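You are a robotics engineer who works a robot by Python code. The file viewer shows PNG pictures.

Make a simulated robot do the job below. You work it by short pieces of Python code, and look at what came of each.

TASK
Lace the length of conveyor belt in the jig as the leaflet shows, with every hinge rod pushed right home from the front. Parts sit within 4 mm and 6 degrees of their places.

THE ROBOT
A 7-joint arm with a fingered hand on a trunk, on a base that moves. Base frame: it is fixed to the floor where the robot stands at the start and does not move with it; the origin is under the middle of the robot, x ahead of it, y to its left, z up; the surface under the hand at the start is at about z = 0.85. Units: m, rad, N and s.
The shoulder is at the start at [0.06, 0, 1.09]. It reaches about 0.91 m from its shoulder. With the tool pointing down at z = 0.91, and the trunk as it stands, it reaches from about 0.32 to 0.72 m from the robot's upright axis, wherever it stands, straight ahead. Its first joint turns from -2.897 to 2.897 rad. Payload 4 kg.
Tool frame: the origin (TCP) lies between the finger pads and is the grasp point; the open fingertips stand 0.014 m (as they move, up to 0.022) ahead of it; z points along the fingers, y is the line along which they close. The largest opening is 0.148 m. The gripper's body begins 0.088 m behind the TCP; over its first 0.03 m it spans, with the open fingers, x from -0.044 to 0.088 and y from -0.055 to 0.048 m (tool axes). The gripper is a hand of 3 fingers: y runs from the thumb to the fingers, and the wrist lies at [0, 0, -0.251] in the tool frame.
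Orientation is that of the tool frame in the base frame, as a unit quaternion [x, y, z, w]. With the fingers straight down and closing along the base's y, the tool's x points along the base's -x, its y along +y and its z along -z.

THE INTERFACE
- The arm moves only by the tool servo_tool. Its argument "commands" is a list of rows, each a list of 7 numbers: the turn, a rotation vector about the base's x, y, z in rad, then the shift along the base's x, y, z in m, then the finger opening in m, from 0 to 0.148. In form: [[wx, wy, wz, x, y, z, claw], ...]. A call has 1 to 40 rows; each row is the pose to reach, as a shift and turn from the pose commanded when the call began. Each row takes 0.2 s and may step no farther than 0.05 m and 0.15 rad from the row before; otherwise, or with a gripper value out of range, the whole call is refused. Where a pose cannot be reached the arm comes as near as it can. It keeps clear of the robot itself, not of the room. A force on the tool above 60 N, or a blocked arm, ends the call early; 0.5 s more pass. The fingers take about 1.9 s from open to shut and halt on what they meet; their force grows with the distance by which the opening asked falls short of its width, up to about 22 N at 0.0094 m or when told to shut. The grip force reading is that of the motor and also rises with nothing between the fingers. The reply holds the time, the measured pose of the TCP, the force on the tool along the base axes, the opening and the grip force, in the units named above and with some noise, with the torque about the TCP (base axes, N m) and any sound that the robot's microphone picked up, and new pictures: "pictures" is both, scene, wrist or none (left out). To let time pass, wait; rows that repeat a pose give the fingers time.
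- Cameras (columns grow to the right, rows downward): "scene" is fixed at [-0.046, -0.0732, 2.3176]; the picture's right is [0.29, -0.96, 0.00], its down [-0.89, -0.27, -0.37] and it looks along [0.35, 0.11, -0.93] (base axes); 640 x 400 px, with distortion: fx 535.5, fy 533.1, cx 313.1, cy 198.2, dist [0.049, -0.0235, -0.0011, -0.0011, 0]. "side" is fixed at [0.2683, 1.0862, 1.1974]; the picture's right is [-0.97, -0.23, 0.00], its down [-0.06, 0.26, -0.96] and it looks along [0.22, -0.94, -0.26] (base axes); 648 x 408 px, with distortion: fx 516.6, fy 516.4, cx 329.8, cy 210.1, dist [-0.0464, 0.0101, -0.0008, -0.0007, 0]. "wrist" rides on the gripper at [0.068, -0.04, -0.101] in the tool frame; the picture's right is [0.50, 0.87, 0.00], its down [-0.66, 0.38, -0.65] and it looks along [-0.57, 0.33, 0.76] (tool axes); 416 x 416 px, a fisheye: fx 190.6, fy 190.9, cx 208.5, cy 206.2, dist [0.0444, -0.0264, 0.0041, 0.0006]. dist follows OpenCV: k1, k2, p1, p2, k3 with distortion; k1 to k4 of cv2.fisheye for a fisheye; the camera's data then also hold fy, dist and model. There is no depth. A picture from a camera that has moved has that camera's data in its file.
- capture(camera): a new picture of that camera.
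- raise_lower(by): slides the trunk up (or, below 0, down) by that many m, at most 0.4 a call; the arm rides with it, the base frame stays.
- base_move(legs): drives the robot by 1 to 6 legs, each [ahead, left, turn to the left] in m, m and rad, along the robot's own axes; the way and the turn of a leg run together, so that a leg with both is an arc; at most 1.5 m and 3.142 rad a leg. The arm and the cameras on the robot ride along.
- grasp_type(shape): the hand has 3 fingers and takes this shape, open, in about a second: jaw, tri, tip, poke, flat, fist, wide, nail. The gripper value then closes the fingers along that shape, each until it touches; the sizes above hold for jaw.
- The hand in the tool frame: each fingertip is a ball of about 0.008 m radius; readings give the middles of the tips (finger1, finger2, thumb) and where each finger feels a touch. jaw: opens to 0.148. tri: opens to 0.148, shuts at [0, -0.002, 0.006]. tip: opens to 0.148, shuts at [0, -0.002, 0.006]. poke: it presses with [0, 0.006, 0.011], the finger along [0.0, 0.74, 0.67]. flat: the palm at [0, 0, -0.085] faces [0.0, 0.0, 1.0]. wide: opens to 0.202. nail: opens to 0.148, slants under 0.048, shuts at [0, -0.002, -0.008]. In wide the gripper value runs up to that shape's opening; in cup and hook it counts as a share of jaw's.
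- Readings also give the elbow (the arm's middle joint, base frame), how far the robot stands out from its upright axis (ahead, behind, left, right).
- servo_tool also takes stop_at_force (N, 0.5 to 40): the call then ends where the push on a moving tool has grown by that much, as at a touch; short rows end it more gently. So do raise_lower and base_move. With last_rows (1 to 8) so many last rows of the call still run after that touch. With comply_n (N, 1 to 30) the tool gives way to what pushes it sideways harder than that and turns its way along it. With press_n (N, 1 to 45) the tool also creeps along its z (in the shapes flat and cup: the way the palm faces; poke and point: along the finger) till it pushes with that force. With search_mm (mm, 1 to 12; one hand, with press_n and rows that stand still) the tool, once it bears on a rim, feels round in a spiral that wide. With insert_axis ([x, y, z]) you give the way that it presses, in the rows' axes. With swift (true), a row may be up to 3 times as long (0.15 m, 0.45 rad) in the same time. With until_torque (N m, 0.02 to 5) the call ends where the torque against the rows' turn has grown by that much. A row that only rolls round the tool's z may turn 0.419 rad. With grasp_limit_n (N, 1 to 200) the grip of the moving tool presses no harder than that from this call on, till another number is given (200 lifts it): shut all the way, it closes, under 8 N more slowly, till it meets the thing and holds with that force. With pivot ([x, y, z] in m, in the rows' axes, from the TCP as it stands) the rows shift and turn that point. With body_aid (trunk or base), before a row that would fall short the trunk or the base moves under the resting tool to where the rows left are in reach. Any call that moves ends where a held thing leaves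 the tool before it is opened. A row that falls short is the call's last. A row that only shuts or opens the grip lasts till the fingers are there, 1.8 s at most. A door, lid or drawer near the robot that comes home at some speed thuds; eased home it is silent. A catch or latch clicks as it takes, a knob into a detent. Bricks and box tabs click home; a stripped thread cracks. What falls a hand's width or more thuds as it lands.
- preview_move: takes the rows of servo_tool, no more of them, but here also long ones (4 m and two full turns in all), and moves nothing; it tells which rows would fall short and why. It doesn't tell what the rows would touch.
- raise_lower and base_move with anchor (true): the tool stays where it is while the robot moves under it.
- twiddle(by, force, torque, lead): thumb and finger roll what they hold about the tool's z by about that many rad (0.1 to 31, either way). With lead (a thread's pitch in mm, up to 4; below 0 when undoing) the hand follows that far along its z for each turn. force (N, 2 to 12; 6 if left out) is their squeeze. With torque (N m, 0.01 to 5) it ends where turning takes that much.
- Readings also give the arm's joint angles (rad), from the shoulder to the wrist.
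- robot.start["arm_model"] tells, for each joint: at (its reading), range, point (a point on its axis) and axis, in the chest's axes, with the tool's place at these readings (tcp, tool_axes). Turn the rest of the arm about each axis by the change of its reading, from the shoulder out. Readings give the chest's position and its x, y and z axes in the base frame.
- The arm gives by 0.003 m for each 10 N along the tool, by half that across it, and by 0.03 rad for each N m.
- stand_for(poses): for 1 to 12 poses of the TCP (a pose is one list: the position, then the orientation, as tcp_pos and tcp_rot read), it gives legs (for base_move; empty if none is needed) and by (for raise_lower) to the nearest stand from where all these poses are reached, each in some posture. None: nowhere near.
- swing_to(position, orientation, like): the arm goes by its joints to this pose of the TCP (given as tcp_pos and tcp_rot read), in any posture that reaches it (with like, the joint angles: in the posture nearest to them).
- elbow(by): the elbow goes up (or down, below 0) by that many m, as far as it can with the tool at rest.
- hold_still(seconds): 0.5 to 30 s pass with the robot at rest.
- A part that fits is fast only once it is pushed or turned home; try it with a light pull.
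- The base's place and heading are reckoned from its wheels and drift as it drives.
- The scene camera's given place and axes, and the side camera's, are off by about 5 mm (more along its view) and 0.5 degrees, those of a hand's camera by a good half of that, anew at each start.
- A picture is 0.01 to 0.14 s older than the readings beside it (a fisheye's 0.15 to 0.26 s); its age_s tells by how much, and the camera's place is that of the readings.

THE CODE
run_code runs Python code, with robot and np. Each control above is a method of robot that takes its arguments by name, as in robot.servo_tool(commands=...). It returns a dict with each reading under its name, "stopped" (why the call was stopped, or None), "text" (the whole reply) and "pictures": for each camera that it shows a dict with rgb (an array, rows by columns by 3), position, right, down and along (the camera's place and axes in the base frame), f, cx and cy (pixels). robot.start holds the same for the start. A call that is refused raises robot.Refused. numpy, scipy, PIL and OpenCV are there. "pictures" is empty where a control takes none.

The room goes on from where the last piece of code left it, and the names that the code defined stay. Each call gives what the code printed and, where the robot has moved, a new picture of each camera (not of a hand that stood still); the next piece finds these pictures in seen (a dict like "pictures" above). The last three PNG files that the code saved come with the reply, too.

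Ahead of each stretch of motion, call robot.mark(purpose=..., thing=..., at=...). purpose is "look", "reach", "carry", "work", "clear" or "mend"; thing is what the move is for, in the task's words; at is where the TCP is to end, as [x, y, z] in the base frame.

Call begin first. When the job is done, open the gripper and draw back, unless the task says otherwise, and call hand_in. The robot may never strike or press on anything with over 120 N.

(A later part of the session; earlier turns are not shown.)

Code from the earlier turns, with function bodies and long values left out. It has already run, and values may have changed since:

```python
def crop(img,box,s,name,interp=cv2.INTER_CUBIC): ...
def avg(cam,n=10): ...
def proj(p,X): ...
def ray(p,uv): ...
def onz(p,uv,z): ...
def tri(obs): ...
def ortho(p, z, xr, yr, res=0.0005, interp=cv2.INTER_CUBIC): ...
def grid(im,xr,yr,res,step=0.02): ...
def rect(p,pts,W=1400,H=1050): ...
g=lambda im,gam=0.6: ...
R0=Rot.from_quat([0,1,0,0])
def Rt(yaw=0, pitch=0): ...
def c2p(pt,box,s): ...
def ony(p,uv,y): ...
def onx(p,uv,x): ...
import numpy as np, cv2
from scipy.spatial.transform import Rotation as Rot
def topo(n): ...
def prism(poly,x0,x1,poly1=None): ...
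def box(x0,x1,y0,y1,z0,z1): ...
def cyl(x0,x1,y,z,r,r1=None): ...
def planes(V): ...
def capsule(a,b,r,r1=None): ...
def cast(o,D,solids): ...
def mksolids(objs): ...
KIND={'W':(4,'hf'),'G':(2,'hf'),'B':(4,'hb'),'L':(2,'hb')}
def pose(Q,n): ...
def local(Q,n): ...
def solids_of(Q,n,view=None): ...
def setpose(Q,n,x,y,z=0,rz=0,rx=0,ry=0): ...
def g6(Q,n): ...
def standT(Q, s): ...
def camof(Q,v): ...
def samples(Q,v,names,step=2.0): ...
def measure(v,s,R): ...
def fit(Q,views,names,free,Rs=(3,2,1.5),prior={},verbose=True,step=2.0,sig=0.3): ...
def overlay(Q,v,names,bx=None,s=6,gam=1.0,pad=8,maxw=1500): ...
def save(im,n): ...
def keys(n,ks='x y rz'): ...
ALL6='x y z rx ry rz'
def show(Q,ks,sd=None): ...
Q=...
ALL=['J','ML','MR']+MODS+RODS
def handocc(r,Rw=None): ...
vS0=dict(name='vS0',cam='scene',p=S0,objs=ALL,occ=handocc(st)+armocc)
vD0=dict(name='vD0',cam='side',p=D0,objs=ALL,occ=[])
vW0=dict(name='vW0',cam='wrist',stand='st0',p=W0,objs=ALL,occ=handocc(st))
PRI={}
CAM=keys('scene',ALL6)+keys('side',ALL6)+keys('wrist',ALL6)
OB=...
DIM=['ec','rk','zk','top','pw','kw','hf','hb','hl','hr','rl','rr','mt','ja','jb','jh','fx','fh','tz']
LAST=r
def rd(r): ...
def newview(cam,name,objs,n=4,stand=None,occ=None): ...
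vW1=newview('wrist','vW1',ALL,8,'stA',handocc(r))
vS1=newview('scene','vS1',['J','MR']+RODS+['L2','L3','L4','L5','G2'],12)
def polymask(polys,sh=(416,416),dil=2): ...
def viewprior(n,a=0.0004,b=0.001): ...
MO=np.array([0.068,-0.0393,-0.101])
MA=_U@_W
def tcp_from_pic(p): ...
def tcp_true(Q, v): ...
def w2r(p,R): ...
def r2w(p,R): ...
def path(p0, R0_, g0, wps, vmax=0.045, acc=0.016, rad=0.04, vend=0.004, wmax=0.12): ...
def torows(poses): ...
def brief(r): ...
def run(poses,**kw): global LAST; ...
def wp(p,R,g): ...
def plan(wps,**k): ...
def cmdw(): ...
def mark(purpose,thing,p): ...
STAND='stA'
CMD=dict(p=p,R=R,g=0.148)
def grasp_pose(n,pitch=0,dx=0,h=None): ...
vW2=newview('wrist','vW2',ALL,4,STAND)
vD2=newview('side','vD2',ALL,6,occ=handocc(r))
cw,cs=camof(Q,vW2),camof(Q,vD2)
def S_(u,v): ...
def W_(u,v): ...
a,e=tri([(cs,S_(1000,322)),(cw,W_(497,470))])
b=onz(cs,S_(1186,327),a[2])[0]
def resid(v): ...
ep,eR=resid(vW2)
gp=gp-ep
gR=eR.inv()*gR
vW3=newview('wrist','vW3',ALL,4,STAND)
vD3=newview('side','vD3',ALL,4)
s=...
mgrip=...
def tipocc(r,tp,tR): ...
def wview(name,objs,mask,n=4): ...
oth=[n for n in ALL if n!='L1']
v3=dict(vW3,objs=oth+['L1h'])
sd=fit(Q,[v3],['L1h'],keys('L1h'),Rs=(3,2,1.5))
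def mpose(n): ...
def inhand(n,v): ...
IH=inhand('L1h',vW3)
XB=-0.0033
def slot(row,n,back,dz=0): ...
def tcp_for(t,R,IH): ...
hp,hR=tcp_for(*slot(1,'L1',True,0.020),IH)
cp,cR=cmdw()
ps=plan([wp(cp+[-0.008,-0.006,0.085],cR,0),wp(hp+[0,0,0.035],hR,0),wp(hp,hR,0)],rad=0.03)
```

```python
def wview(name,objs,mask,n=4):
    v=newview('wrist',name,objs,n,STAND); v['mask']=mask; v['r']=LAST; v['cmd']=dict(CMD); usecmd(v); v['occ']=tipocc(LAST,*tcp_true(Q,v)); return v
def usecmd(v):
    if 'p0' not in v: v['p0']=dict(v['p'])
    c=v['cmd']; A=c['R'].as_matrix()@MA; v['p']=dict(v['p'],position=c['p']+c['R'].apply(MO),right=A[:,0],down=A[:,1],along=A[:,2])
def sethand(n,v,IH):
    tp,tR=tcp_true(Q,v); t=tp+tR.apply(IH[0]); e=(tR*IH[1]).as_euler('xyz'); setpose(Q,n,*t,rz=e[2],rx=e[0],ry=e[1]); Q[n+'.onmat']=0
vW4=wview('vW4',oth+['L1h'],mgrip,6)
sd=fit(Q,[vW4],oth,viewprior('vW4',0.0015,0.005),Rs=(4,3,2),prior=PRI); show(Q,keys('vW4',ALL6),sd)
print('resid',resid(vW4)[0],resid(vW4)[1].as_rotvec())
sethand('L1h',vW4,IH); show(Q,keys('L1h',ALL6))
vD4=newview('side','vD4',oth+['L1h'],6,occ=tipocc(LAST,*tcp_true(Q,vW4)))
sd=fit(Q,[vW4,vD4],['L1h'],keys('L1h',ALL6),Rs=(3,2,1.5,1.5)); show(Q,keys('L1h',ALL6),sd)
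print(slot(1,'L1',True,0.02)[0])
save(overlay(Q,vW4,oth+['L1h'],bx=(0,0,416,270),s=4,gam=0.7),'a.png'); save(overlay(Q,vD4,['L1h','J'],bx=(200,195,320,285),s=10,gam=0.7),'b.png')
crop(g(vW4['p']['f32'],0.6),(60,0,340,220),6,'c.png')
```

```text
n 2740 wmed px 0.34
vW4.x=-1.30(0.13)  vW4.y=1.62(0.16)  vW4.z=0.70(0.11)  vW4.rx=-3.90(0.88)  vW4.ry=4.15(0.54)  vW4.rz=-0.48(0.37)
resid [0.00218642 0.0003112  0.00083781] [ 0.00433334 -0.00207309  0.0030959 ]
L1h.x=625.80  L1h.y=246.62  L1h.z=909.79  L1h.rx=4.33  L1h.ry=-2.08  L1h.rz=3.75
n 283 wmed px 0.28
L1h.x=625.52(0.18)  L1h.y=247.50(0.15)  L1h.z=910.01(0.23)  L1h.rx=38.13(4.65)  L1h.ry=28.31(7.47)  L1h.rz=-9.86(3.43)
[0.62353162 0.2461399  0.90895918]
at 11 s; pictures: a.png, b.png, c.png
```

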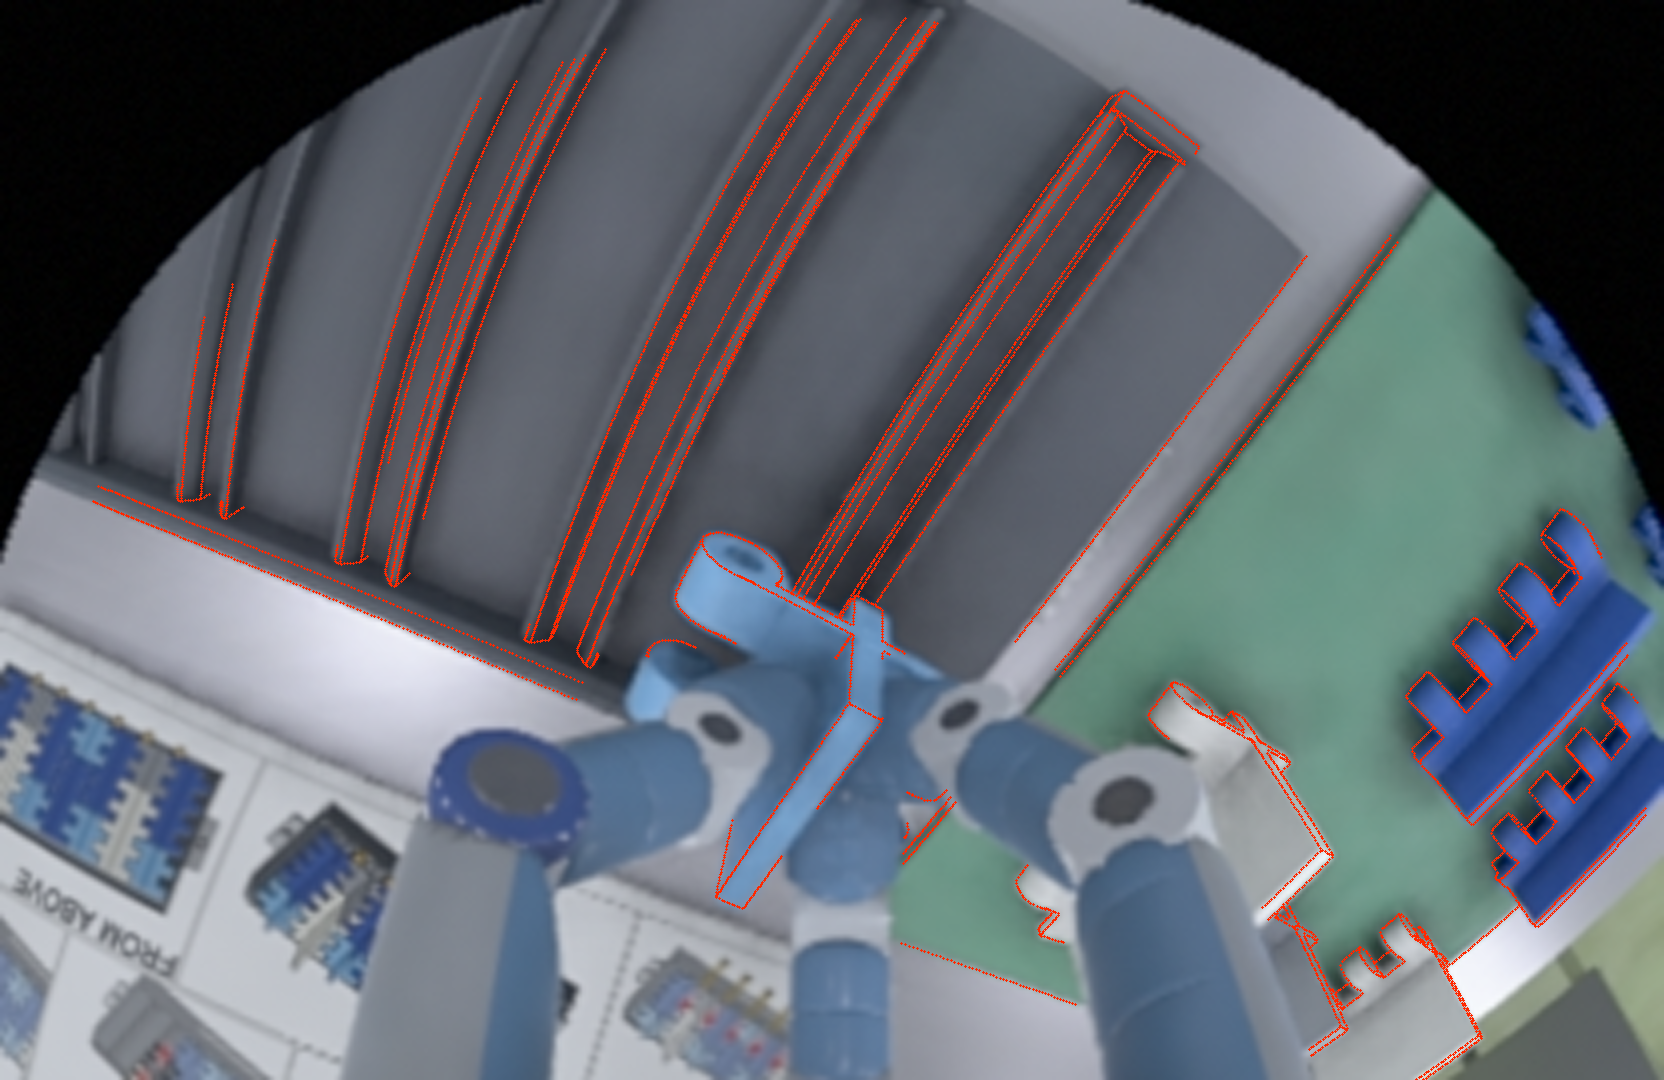

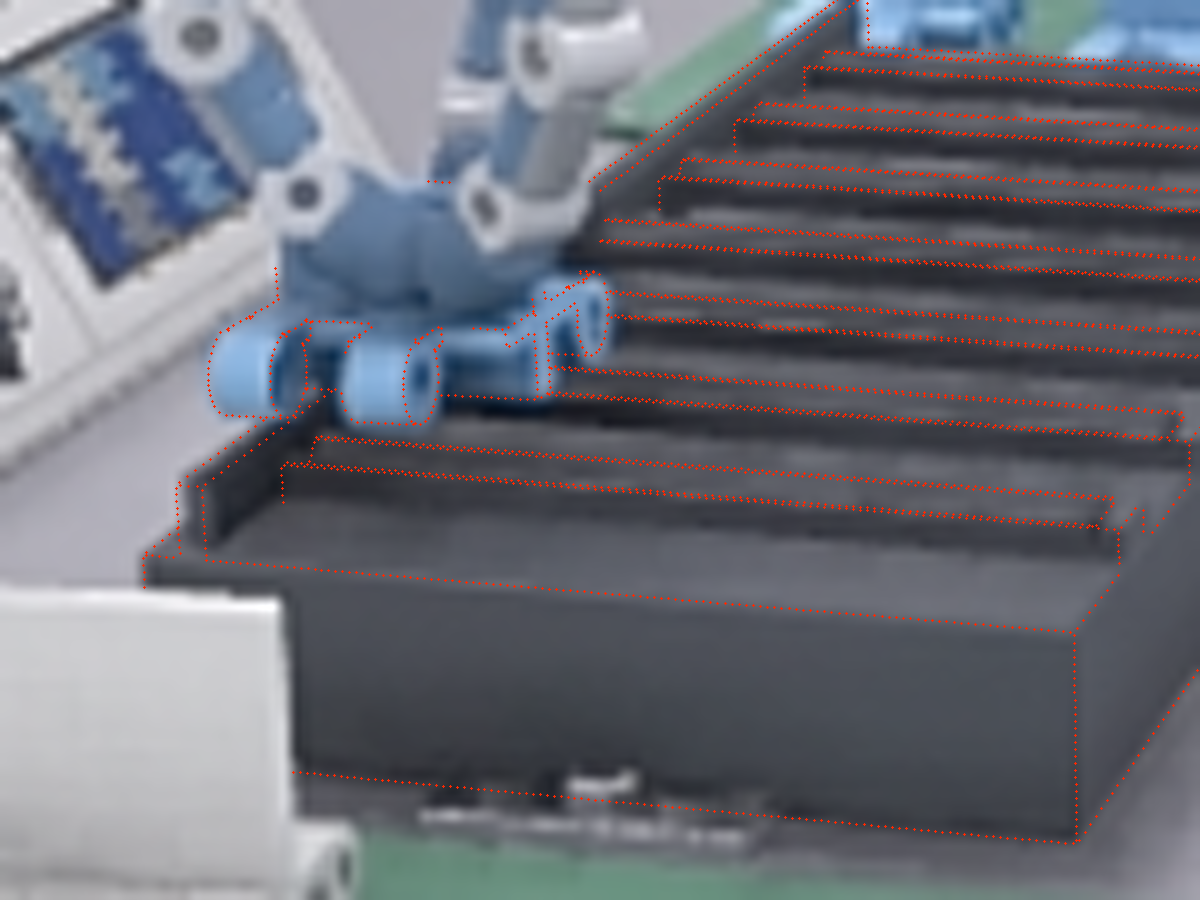

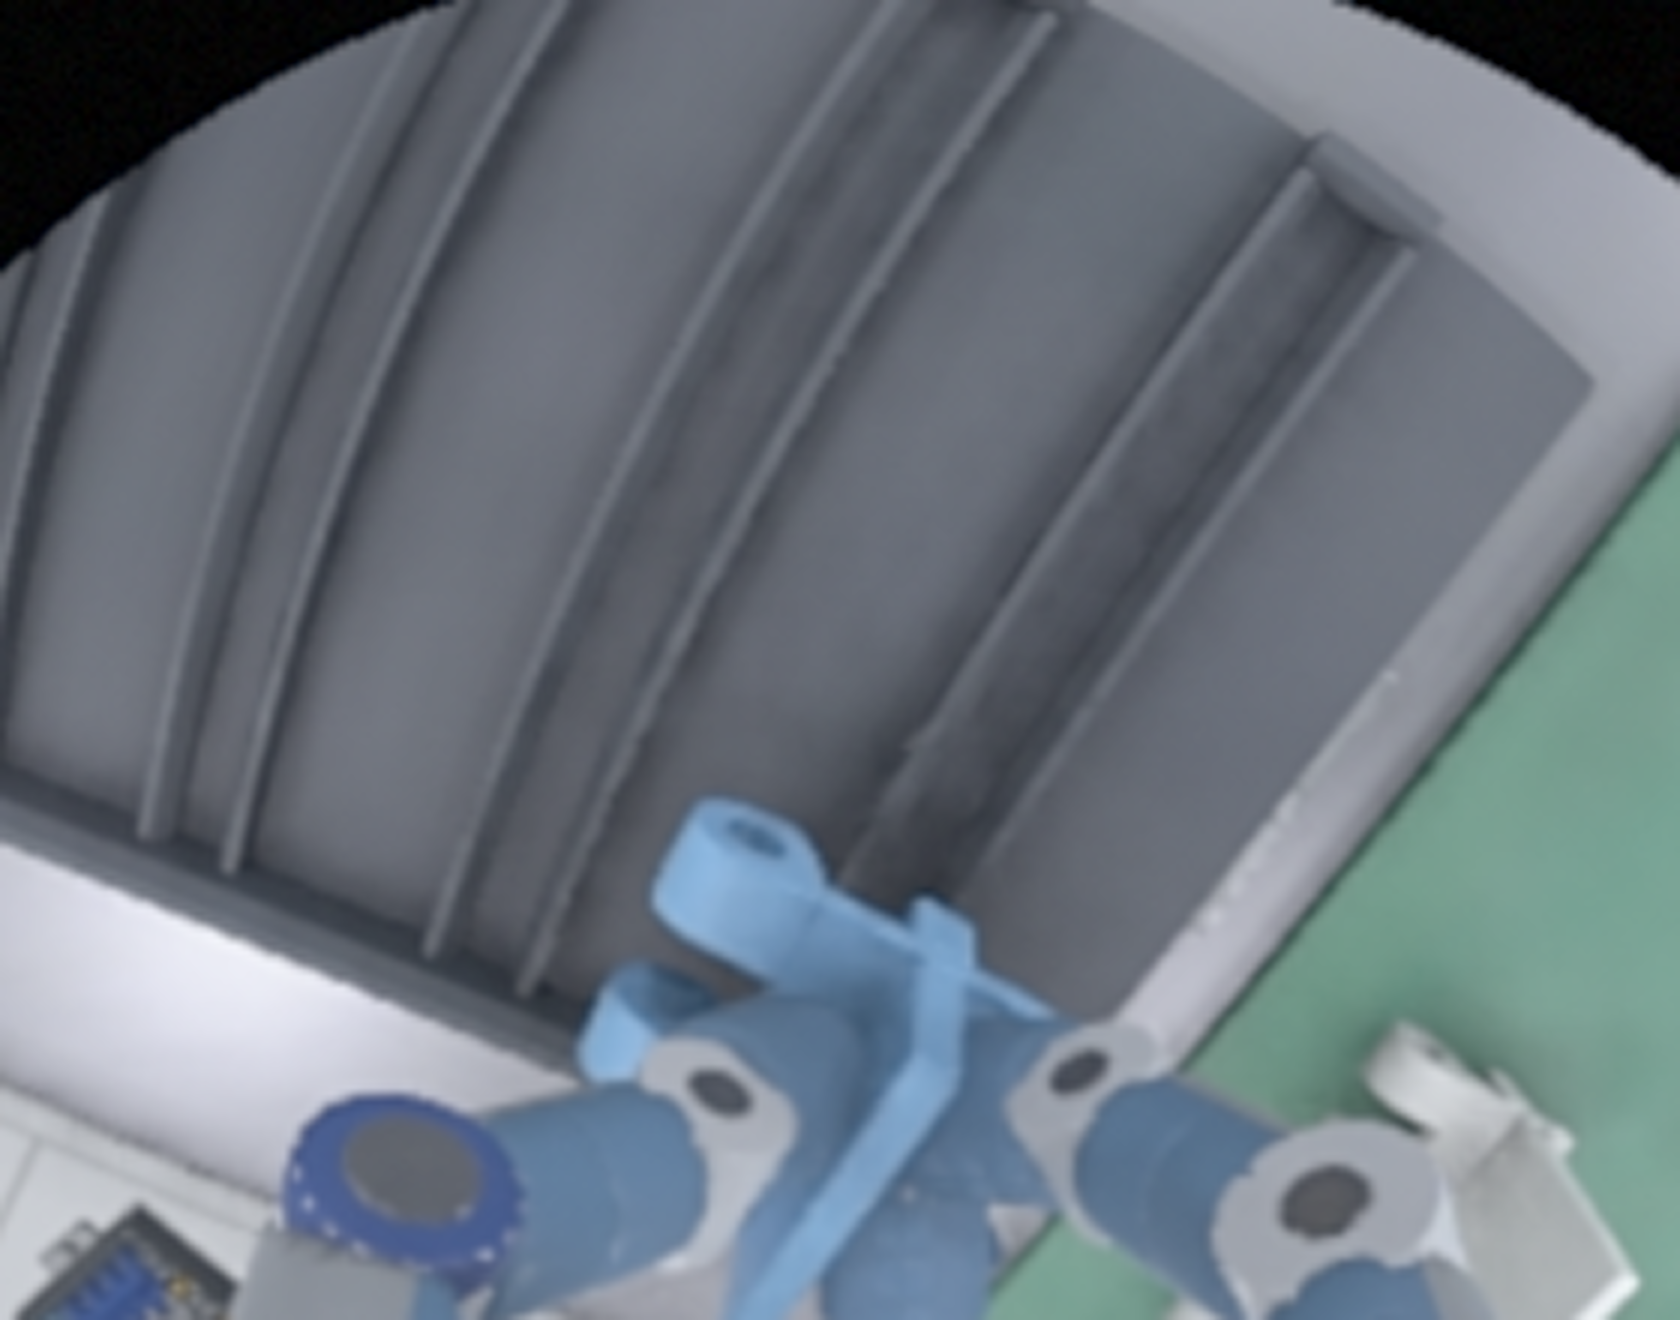

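```python
def jprof(v,z,xr=(0.55,0.62)):
    c=camof(Q,v); ys=np.arange(0.03,0.30,0.0001); xs=np.linspace(xr[0],xr[1],60); X,Y=np.meshgrid(xs,ys,indexing='ij')
    Y=Y+Q['J.rz']*(X-Q['J.x']); uv=proj(c,np.stack([X,Y,np.full_like(X,z)],-1)).astype(np.float32)
    I=cv2.remap(v['p']['f32'].mean(2).astype(np.float32),uv[...,0],uv[...,1],cv2.INTER_CUBIC)
    ok=(np.hypot(uv[...,0]-c['cx'],uv[...,1]-c['cy'])<205)&~v['mask'][np.clip(uv[...,1].astype(int),0,415),np.clip(uv[...,0].astype(int),0,415)]
    return ys,(I*ok).sum(0)/np.maximum(ok.sum(0),1),c['position']
jt=Q['tz']+Q['jh']
im=np.full((900,1600,3),255,np.uint8)
for k,(v,xr) in enumerate(((vW4,(0.535,0.585)),(vW2,(0.55,0.62)),(vW1,(0.52,0.6)))):
    ys,I,o=jprof(v,jt+0.007,xr); print(o)
    pts=np.stack([(0.30-ys)/0.27*1600,300*k+290-(I-30)*3.6],1).astype(np.int32); cv2.polylines(im,[pts],False,(0,0,0),1)
    from scipy.signal import find_peaks
    pk,_=find_peaks(I,prominence=3,width=(3,45)); rel=(ys[pk]-Q['J.y']+0.0254)%0.0508-0.0254
    print([(round(y,3),round(a*1000,1)) for y,a in zip(ys[pk],rel)])
for i in range(5):
    for d in (-0.01,0,0.01):
        u=int((0.30-(Q['J.y']+(3-i)*0.0508+d))/0.27*1600); cv2.line(im,(u,0),(u,900),(255,0,0) if d==0 else (0,150,255),1)
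save(im,'a.png')
```

```text
[0.54923703 0.21220716 1.04506606]
[(np.float64(0.136), np.float64(-8.3)), (np.float64(0.187), np.float64(-8.2)), (np.float64(0.203), np.float64(7.8)), (np.float64(0.238), np.float64(-8.1)), (np.float64(0.254), np.float64(7.9))]
[0.4660016  0.33183991 1.02958607]
[(np.float64(0.237), np.float64(-9.0))]
[0.31495795 0.42724247 1.24950963]
[(np.float64(0.035), np.float64(-7.6))]
at 11 s; pictures: a.png
```

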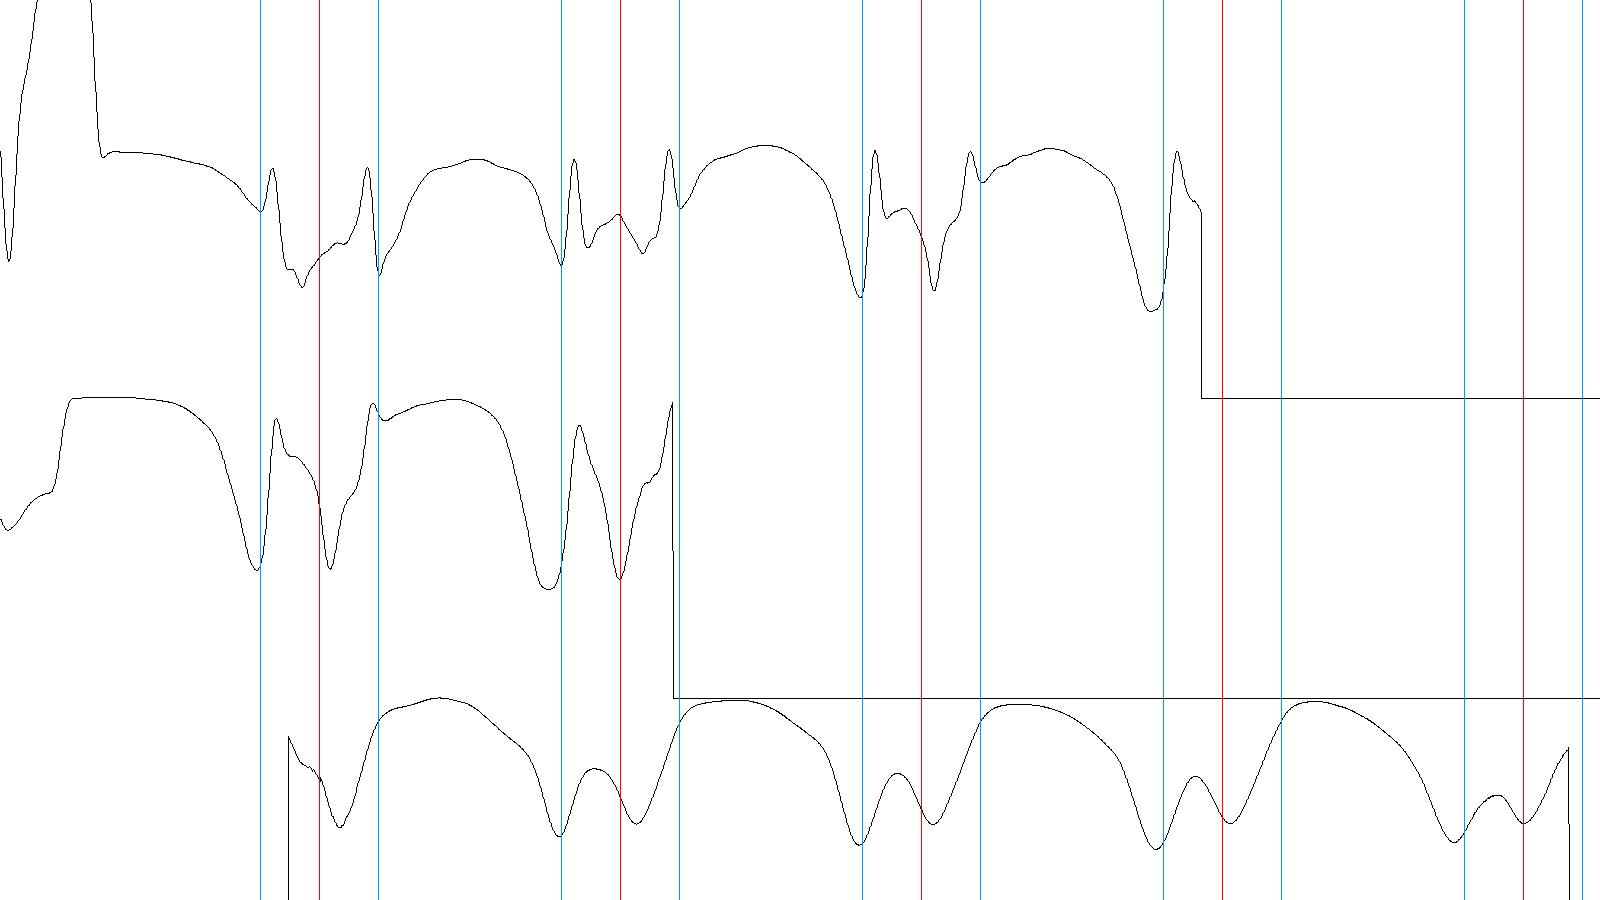

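```python
Q.update(co=0.0091,ci2=0.0069,ch=0.0075,ch1=0.001,ci=0.0035,fb=0.189,sw=0.009)
vW2['objs']=oth; vD2['objs']=oth; vW3['objs']=oth; 
def notL(v,rects): 
    m=v.get('mask',np.zeros(v['p']['rgb'].shape[:2],bool)).copy()
    for x0,y0,x1,y1 in rects: m[y0:y1,x0:x1]=True
    v['mask']=m
notL(vW2,[(150,125,225,210)]); notL(vW3,[(150,128,240,230)]); notL(vD2,[(225,190,305,300)])
usecmd(vW3)
for k in keys('vW3',ALL6): Q[k]=0.
fit(Q,[vW3],oth,viewprior('vW3',0.0015,0.005),Rs=(4,3,2),prior=PRI)
V=[vS0,vS1,vD0,vW0,vW1,vW2,vW3,vW4]
for v in (vW0,vW1,vW2): viewprior(v['name'],0.0012,0.002)
for v in (vW3,vW4): viewprior(v['name'],0.001,0.004)
VP=sum([keys(v['name'],ALL6) for v in V if v['cam']=='wrist'],[])
DIM2=DIM+['fb','fw','co','ch','ci2','sx0','sx1','sh','cx0']
OB2=[k for k in OB if not k.startswith('L1')]
sd=fit(Q,V,oth,CAM+OB2+DIM2+keys('stA')+VP,Rs=(2.5,2,1.5,1.5),prior=PRI)
show(Q,CAM,sd);show(Q,DIM2,sd);show(Q,keys('stA')+VP);show(Q,keys('J'))
sd=fit(Q,[vW4,vD4],['L1h'],keys('L1h',ALL6),Rs=(3,2,1.5,1.5)); show(Q,keys('L1h',ALL6),sd)
print(slot(1,'L1',True,0.02)[0])
save(overlay(Q,vW4,oth+['L1h'],bx=(0,0,340,240),s=5,gam=0.7),'a.png'); save(overlay(Q,vD0,['J'],bx=(210,225,330,285),s=13,gam=0.6),'b.png'); save(overlay(Q,vW2,['J'],bx=(0,20,150,220),s=6,gam=0.6),'c.png')
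```

```text
n 1753 wmed px 0.20
n 22582 wmed px 0.13
scene.x=-0.66(2.43)  scene.y=1.25(2.45)  scene.z=1.36(1.72)  scene.rx=1.37(1.26)  scene.ry=3.11(1.32)  scene.rz=-1.09(2.05)  side.x=-0.82(2.67)  side.y=-0.16(1.55)  side.z=-0.44(1.88)  side.rx=0.95(0.23)  side.ry=3.57(2.13)  side.rz=0.74(0.67)  wrist.x=0.11(1.64)  wrist.y=0.53(1.59)  wrist.z=0.15(1.56)  wrist.rx=-7.69(1.15)  wrist.ry=-1.62(1.73)  wrist.rz=-3.50(1.89)
ec=0.42(0.04)  rk=7.72(0.04)  zk=8.84(0.09)  top=16.36(0.10)  pw=16.07(0.06)  kw=11.91(0.05)  hf=64.39(0.12)  hb=38.33(0.09)  hl=11.36(0.58)  hr=5.55(0.20)  rl=149.70(0.65)  rr=3.20(0.06)  mt=4.96(0.10)  ja=86.08(0.14)  jb=194.40(0.08)  jh=38.63(0.15)  fx=75.28(0.29)  fh=14.30(0.32)  tz=850.04(1.52)  fb=190.23(0.29)  fw=3.34(0.23)  co=9.07(0.06)  ch=7.54(0.15)  ci2=7.00(0.05)  sx0=-86.15(0.22)  sx1=-82.20(0.30)  sh=7.69(0.35)  cx0=-80.17(0.37)
stA.x=-2.98  stA.y=-7.96  stA.rz=-0.65  vW0.x=-0.06  vW0.y=0.50  vW0.z=-0.61  vW0.rx=1.16  vW0.ry=-0.31  vW0.rz=-0.87  vW1.x=0.97  vW1.y=0.35  vW1.z=-0.39  vW1.rx=-2.88  vW1.ry=-1.62  vW1.rz=-1.67  vW2.x=-0.24  vW2.y=-0.81  vW2.z=0.15  vW2.rx=1.86  vW2.ry=0.84  vW2.rz=0.42  vW3.x=0.95  vW3.y=-0.81  vW3.z=0.87  vW3.rx=-4.38  vW3.ry=-1.45  vW3.rz=5.16  vW4.x=-1.39  vW4.y=0.91  vW4.z=-0.24  vW4.rx=-3.85  vW4.ry=4.22  vW4.rz=-0.16
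J.x=576.72  J.y=93.16  J.rz=-2.29
n 270 wmed px 0.27
L1h.x=626.42(0.20)  L1h.y=247.05(0.17)  L1h.z=909.95(0.24)  L1h.rx=37.98(5.09)  L1h.ry=34.23(7.77)  L1h.rz=-9.77(3.83)
[0.62456689 0.2454496  0.9086697 ]
at 11 s; pictures: a.png, b.png, c.png
```

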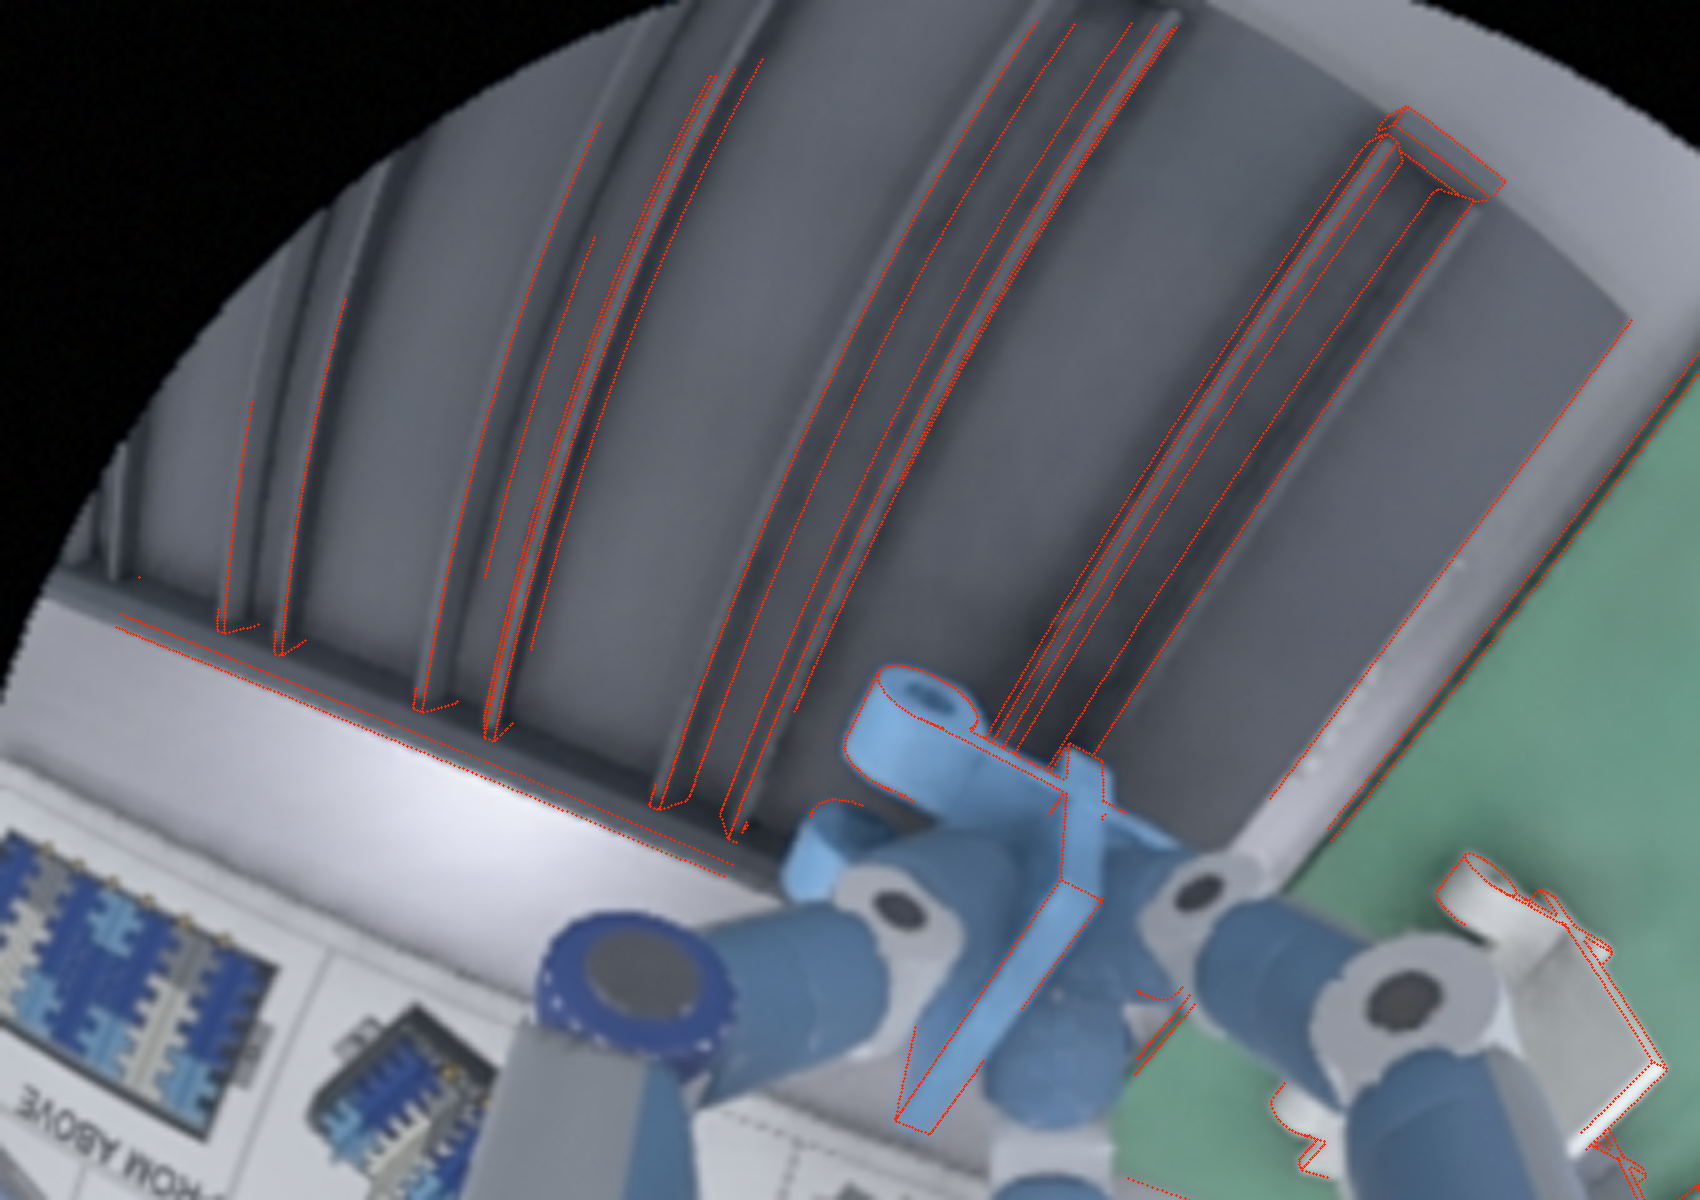

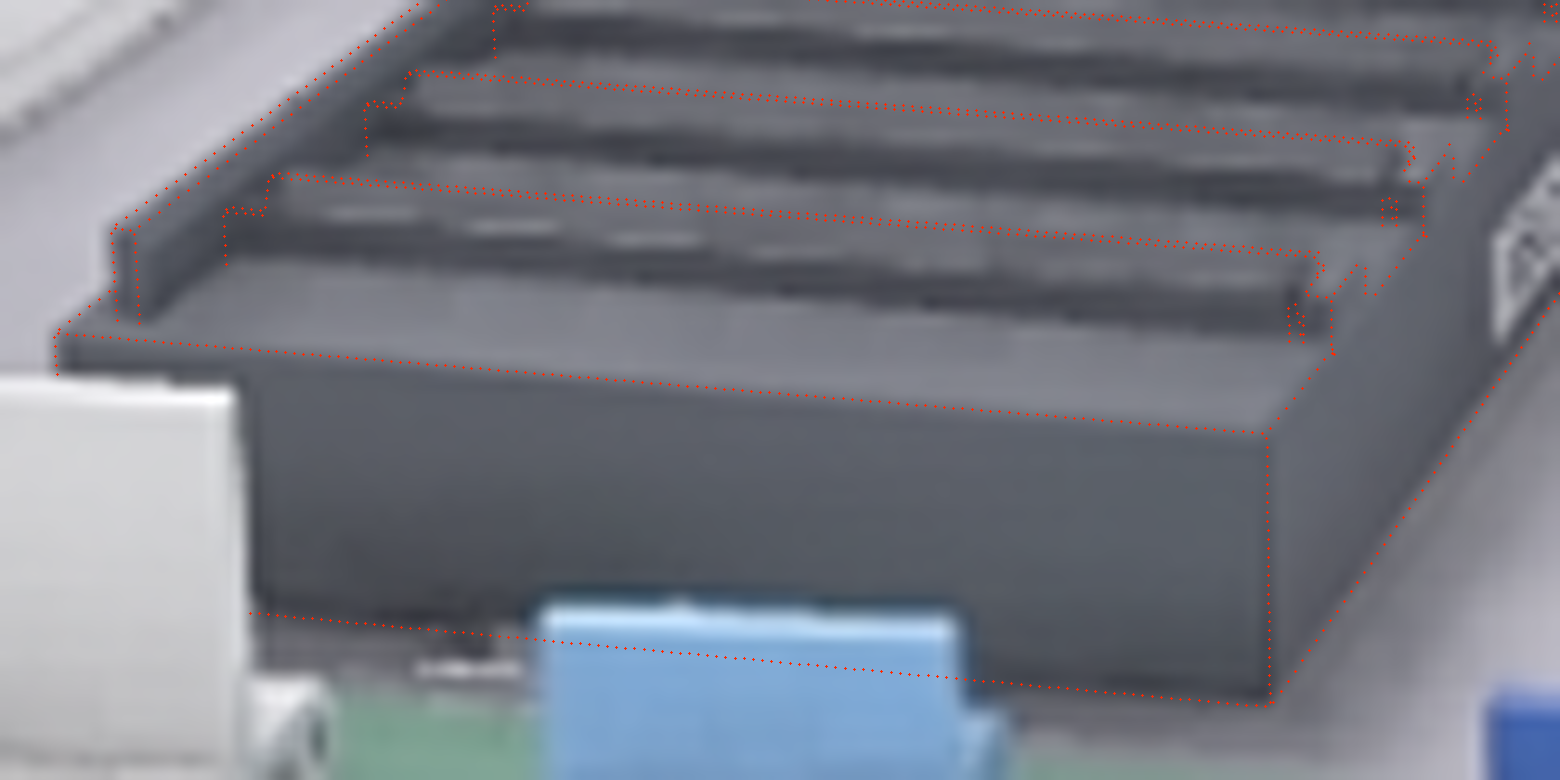

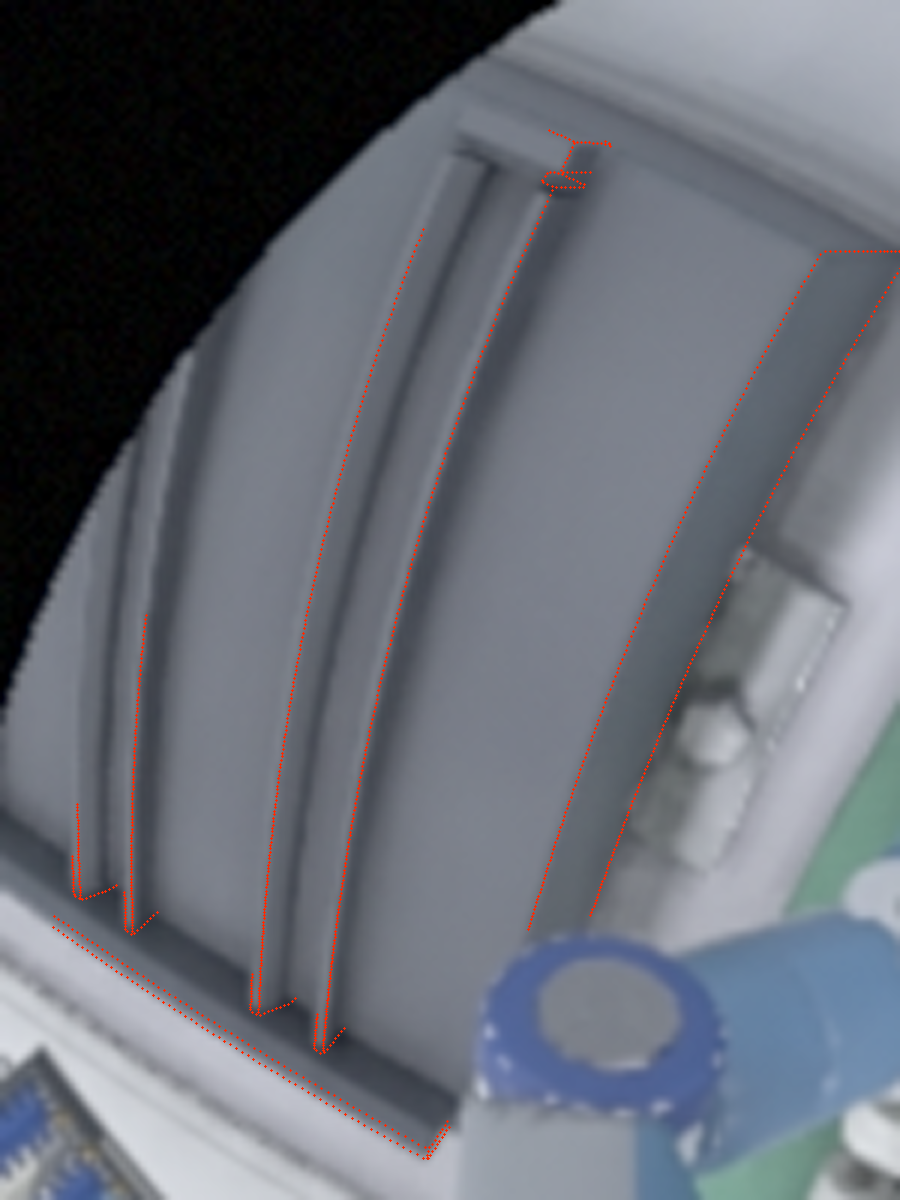

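```python
s=open('geo2.py').read()
s=s.replace("box(Q['fx'],Q['fx']+Q['fw'],-Q['fb'],Q['fb'],-0.001,Q['fh'])","prism([(Q['fx'],-0.001),(Q['fx']+Q['fw'],-0.001),(Q['fx']+Q['fw'],Q['fh']),(Q['fx']+Q['fc'],Q['fh']),(Q['fx'],Q['fh']-0.004)],-Q['fb'],Q['fb'])[:,[1,0,2]]")
open('geo2.py','w').write(s); exec(s)
Q.update(fx=0.073,fw=0.0056,fc=0.002)
XB=-0.0035
def seat_cmd(n,row,back,dz,k=0.8):
    # commanded world pose that brings the measured part to its seat (+dz)
    t,R=mpose(n); ts,Rs=slot(row,n,back,dz); cp,cR=cmdw()
    d=(Rs*R.inv()).as_rotvec(); d[:2]*=k; dR=Rot.from_rotvec(d)
    return ts+dR.apply(cp-t),dR*cR
p1,R1=seat_cmd('L1h',1,True,0.014); p2,_=seat_cmd('L1h',1,True,-0.0015)
print(cmdw()[0],p1,p2)
ps=[wp(p1,R1,0)]+[wp(p1+(p2-p1)*u,R1,0) for u in (0.3,0.55,0.75,0.9,1)]
mark('carry','short light-blue module',p2)
r=run(ps,stop_at_force=4)
vW5=wview('vW5',oth+['L1h'],mgrip,4)
IH=inhand('L1h',vW4)
sd=fit(Q,[vW5],oth,viewprior('vW5',0.0015,0.005),Rs=(4,3,2),prior=PRI); print('resid',resid(vW5)[0],resid(vW5)[1].as_rotvec())
sethand('L1h',vW5,IH); show(Q,keys('L1h',ALL6))
vD5=newview('side','vD5',oth+['L1h'],4,occ=tipocc(LAST,*tcp_true(Q,vW5)))
sd=fit(Q,[vW5,vD5],['L1h'],keys('L1h',ALL6),Rs=(3,2,1.5,1.5)); show(Q,keys('L1h',ALL6),sd); print(slot(1,'L1',True)[0])
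save(overlay(Q,vW5,oth+['L1h'],bx=(0,0,416,270),s=4,gam=0.7),'a.png'); save(overlay(Q,vD5,['L1h','J'],bx=(200,195,320,285),s=10,gam=0.7),'b.png')
```

```text
[0.61769264 0.25022987 0.94328698] [0.6147111  0.24957076 0.93564058] [0.6147111  0.24957076 0.92014058]
t=13.0 stop: stopped in row 6: the force on the tool changed by as much as was asked; the commanded pose now lies on the row's line, as far along as the tool got tcp [0.6171, 0.2603, 0.9226] F [-0.6, 1.4, 1.0] T [-0.01, 0.01, -0.03] w 0.0065 gf 14.5 tips [[0.0062, 0.0026, 0.0049], [-0.0054, 0.0038, 0.004], [-0.0003, -0.0121, 0.0064]]
   | touch: [[0.0041, -0.0005, 0.005], [-0.0048, 0.0, 0.0051], [-0.0003, -0.0083, 0.0057]]
   | joints allow a turn about the tool's z of: [5.411, -1.745]
   | stopped in row 6: the force on the tool changed by as much as was asked; the commanded pose now lies on the row's line, as far along as the tool got
   now at (world) [0.6147 0.2498 0.9232]
n 2239 wmed px 0.14
resid [ 1.13004728e-04  6.78146297e-05 -1.30597422e-03] [-0.00109427 -0.00069393 -0.0040487 ]
L1h.x=623.21  L1h.y=245.73  L1h.z=887.80  L1h.rx=2.02  L1h.ry=7.91  L1h.rz=-9.44
n 280 wmed px 0.26
L1h.x=622.77(0.19)  L1h.y=244.84(0.14)  L1h.z=889.36(0.27)  L1h.rx=6.49(4.71)  L1h.ry=-2.28(6.54)  L1h.rz=1.66(3.35)
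[0.62436689 0.24545006 0.8886697 ]
at 13 s; pictures: scene, wrist, side, a.png, b.png
```

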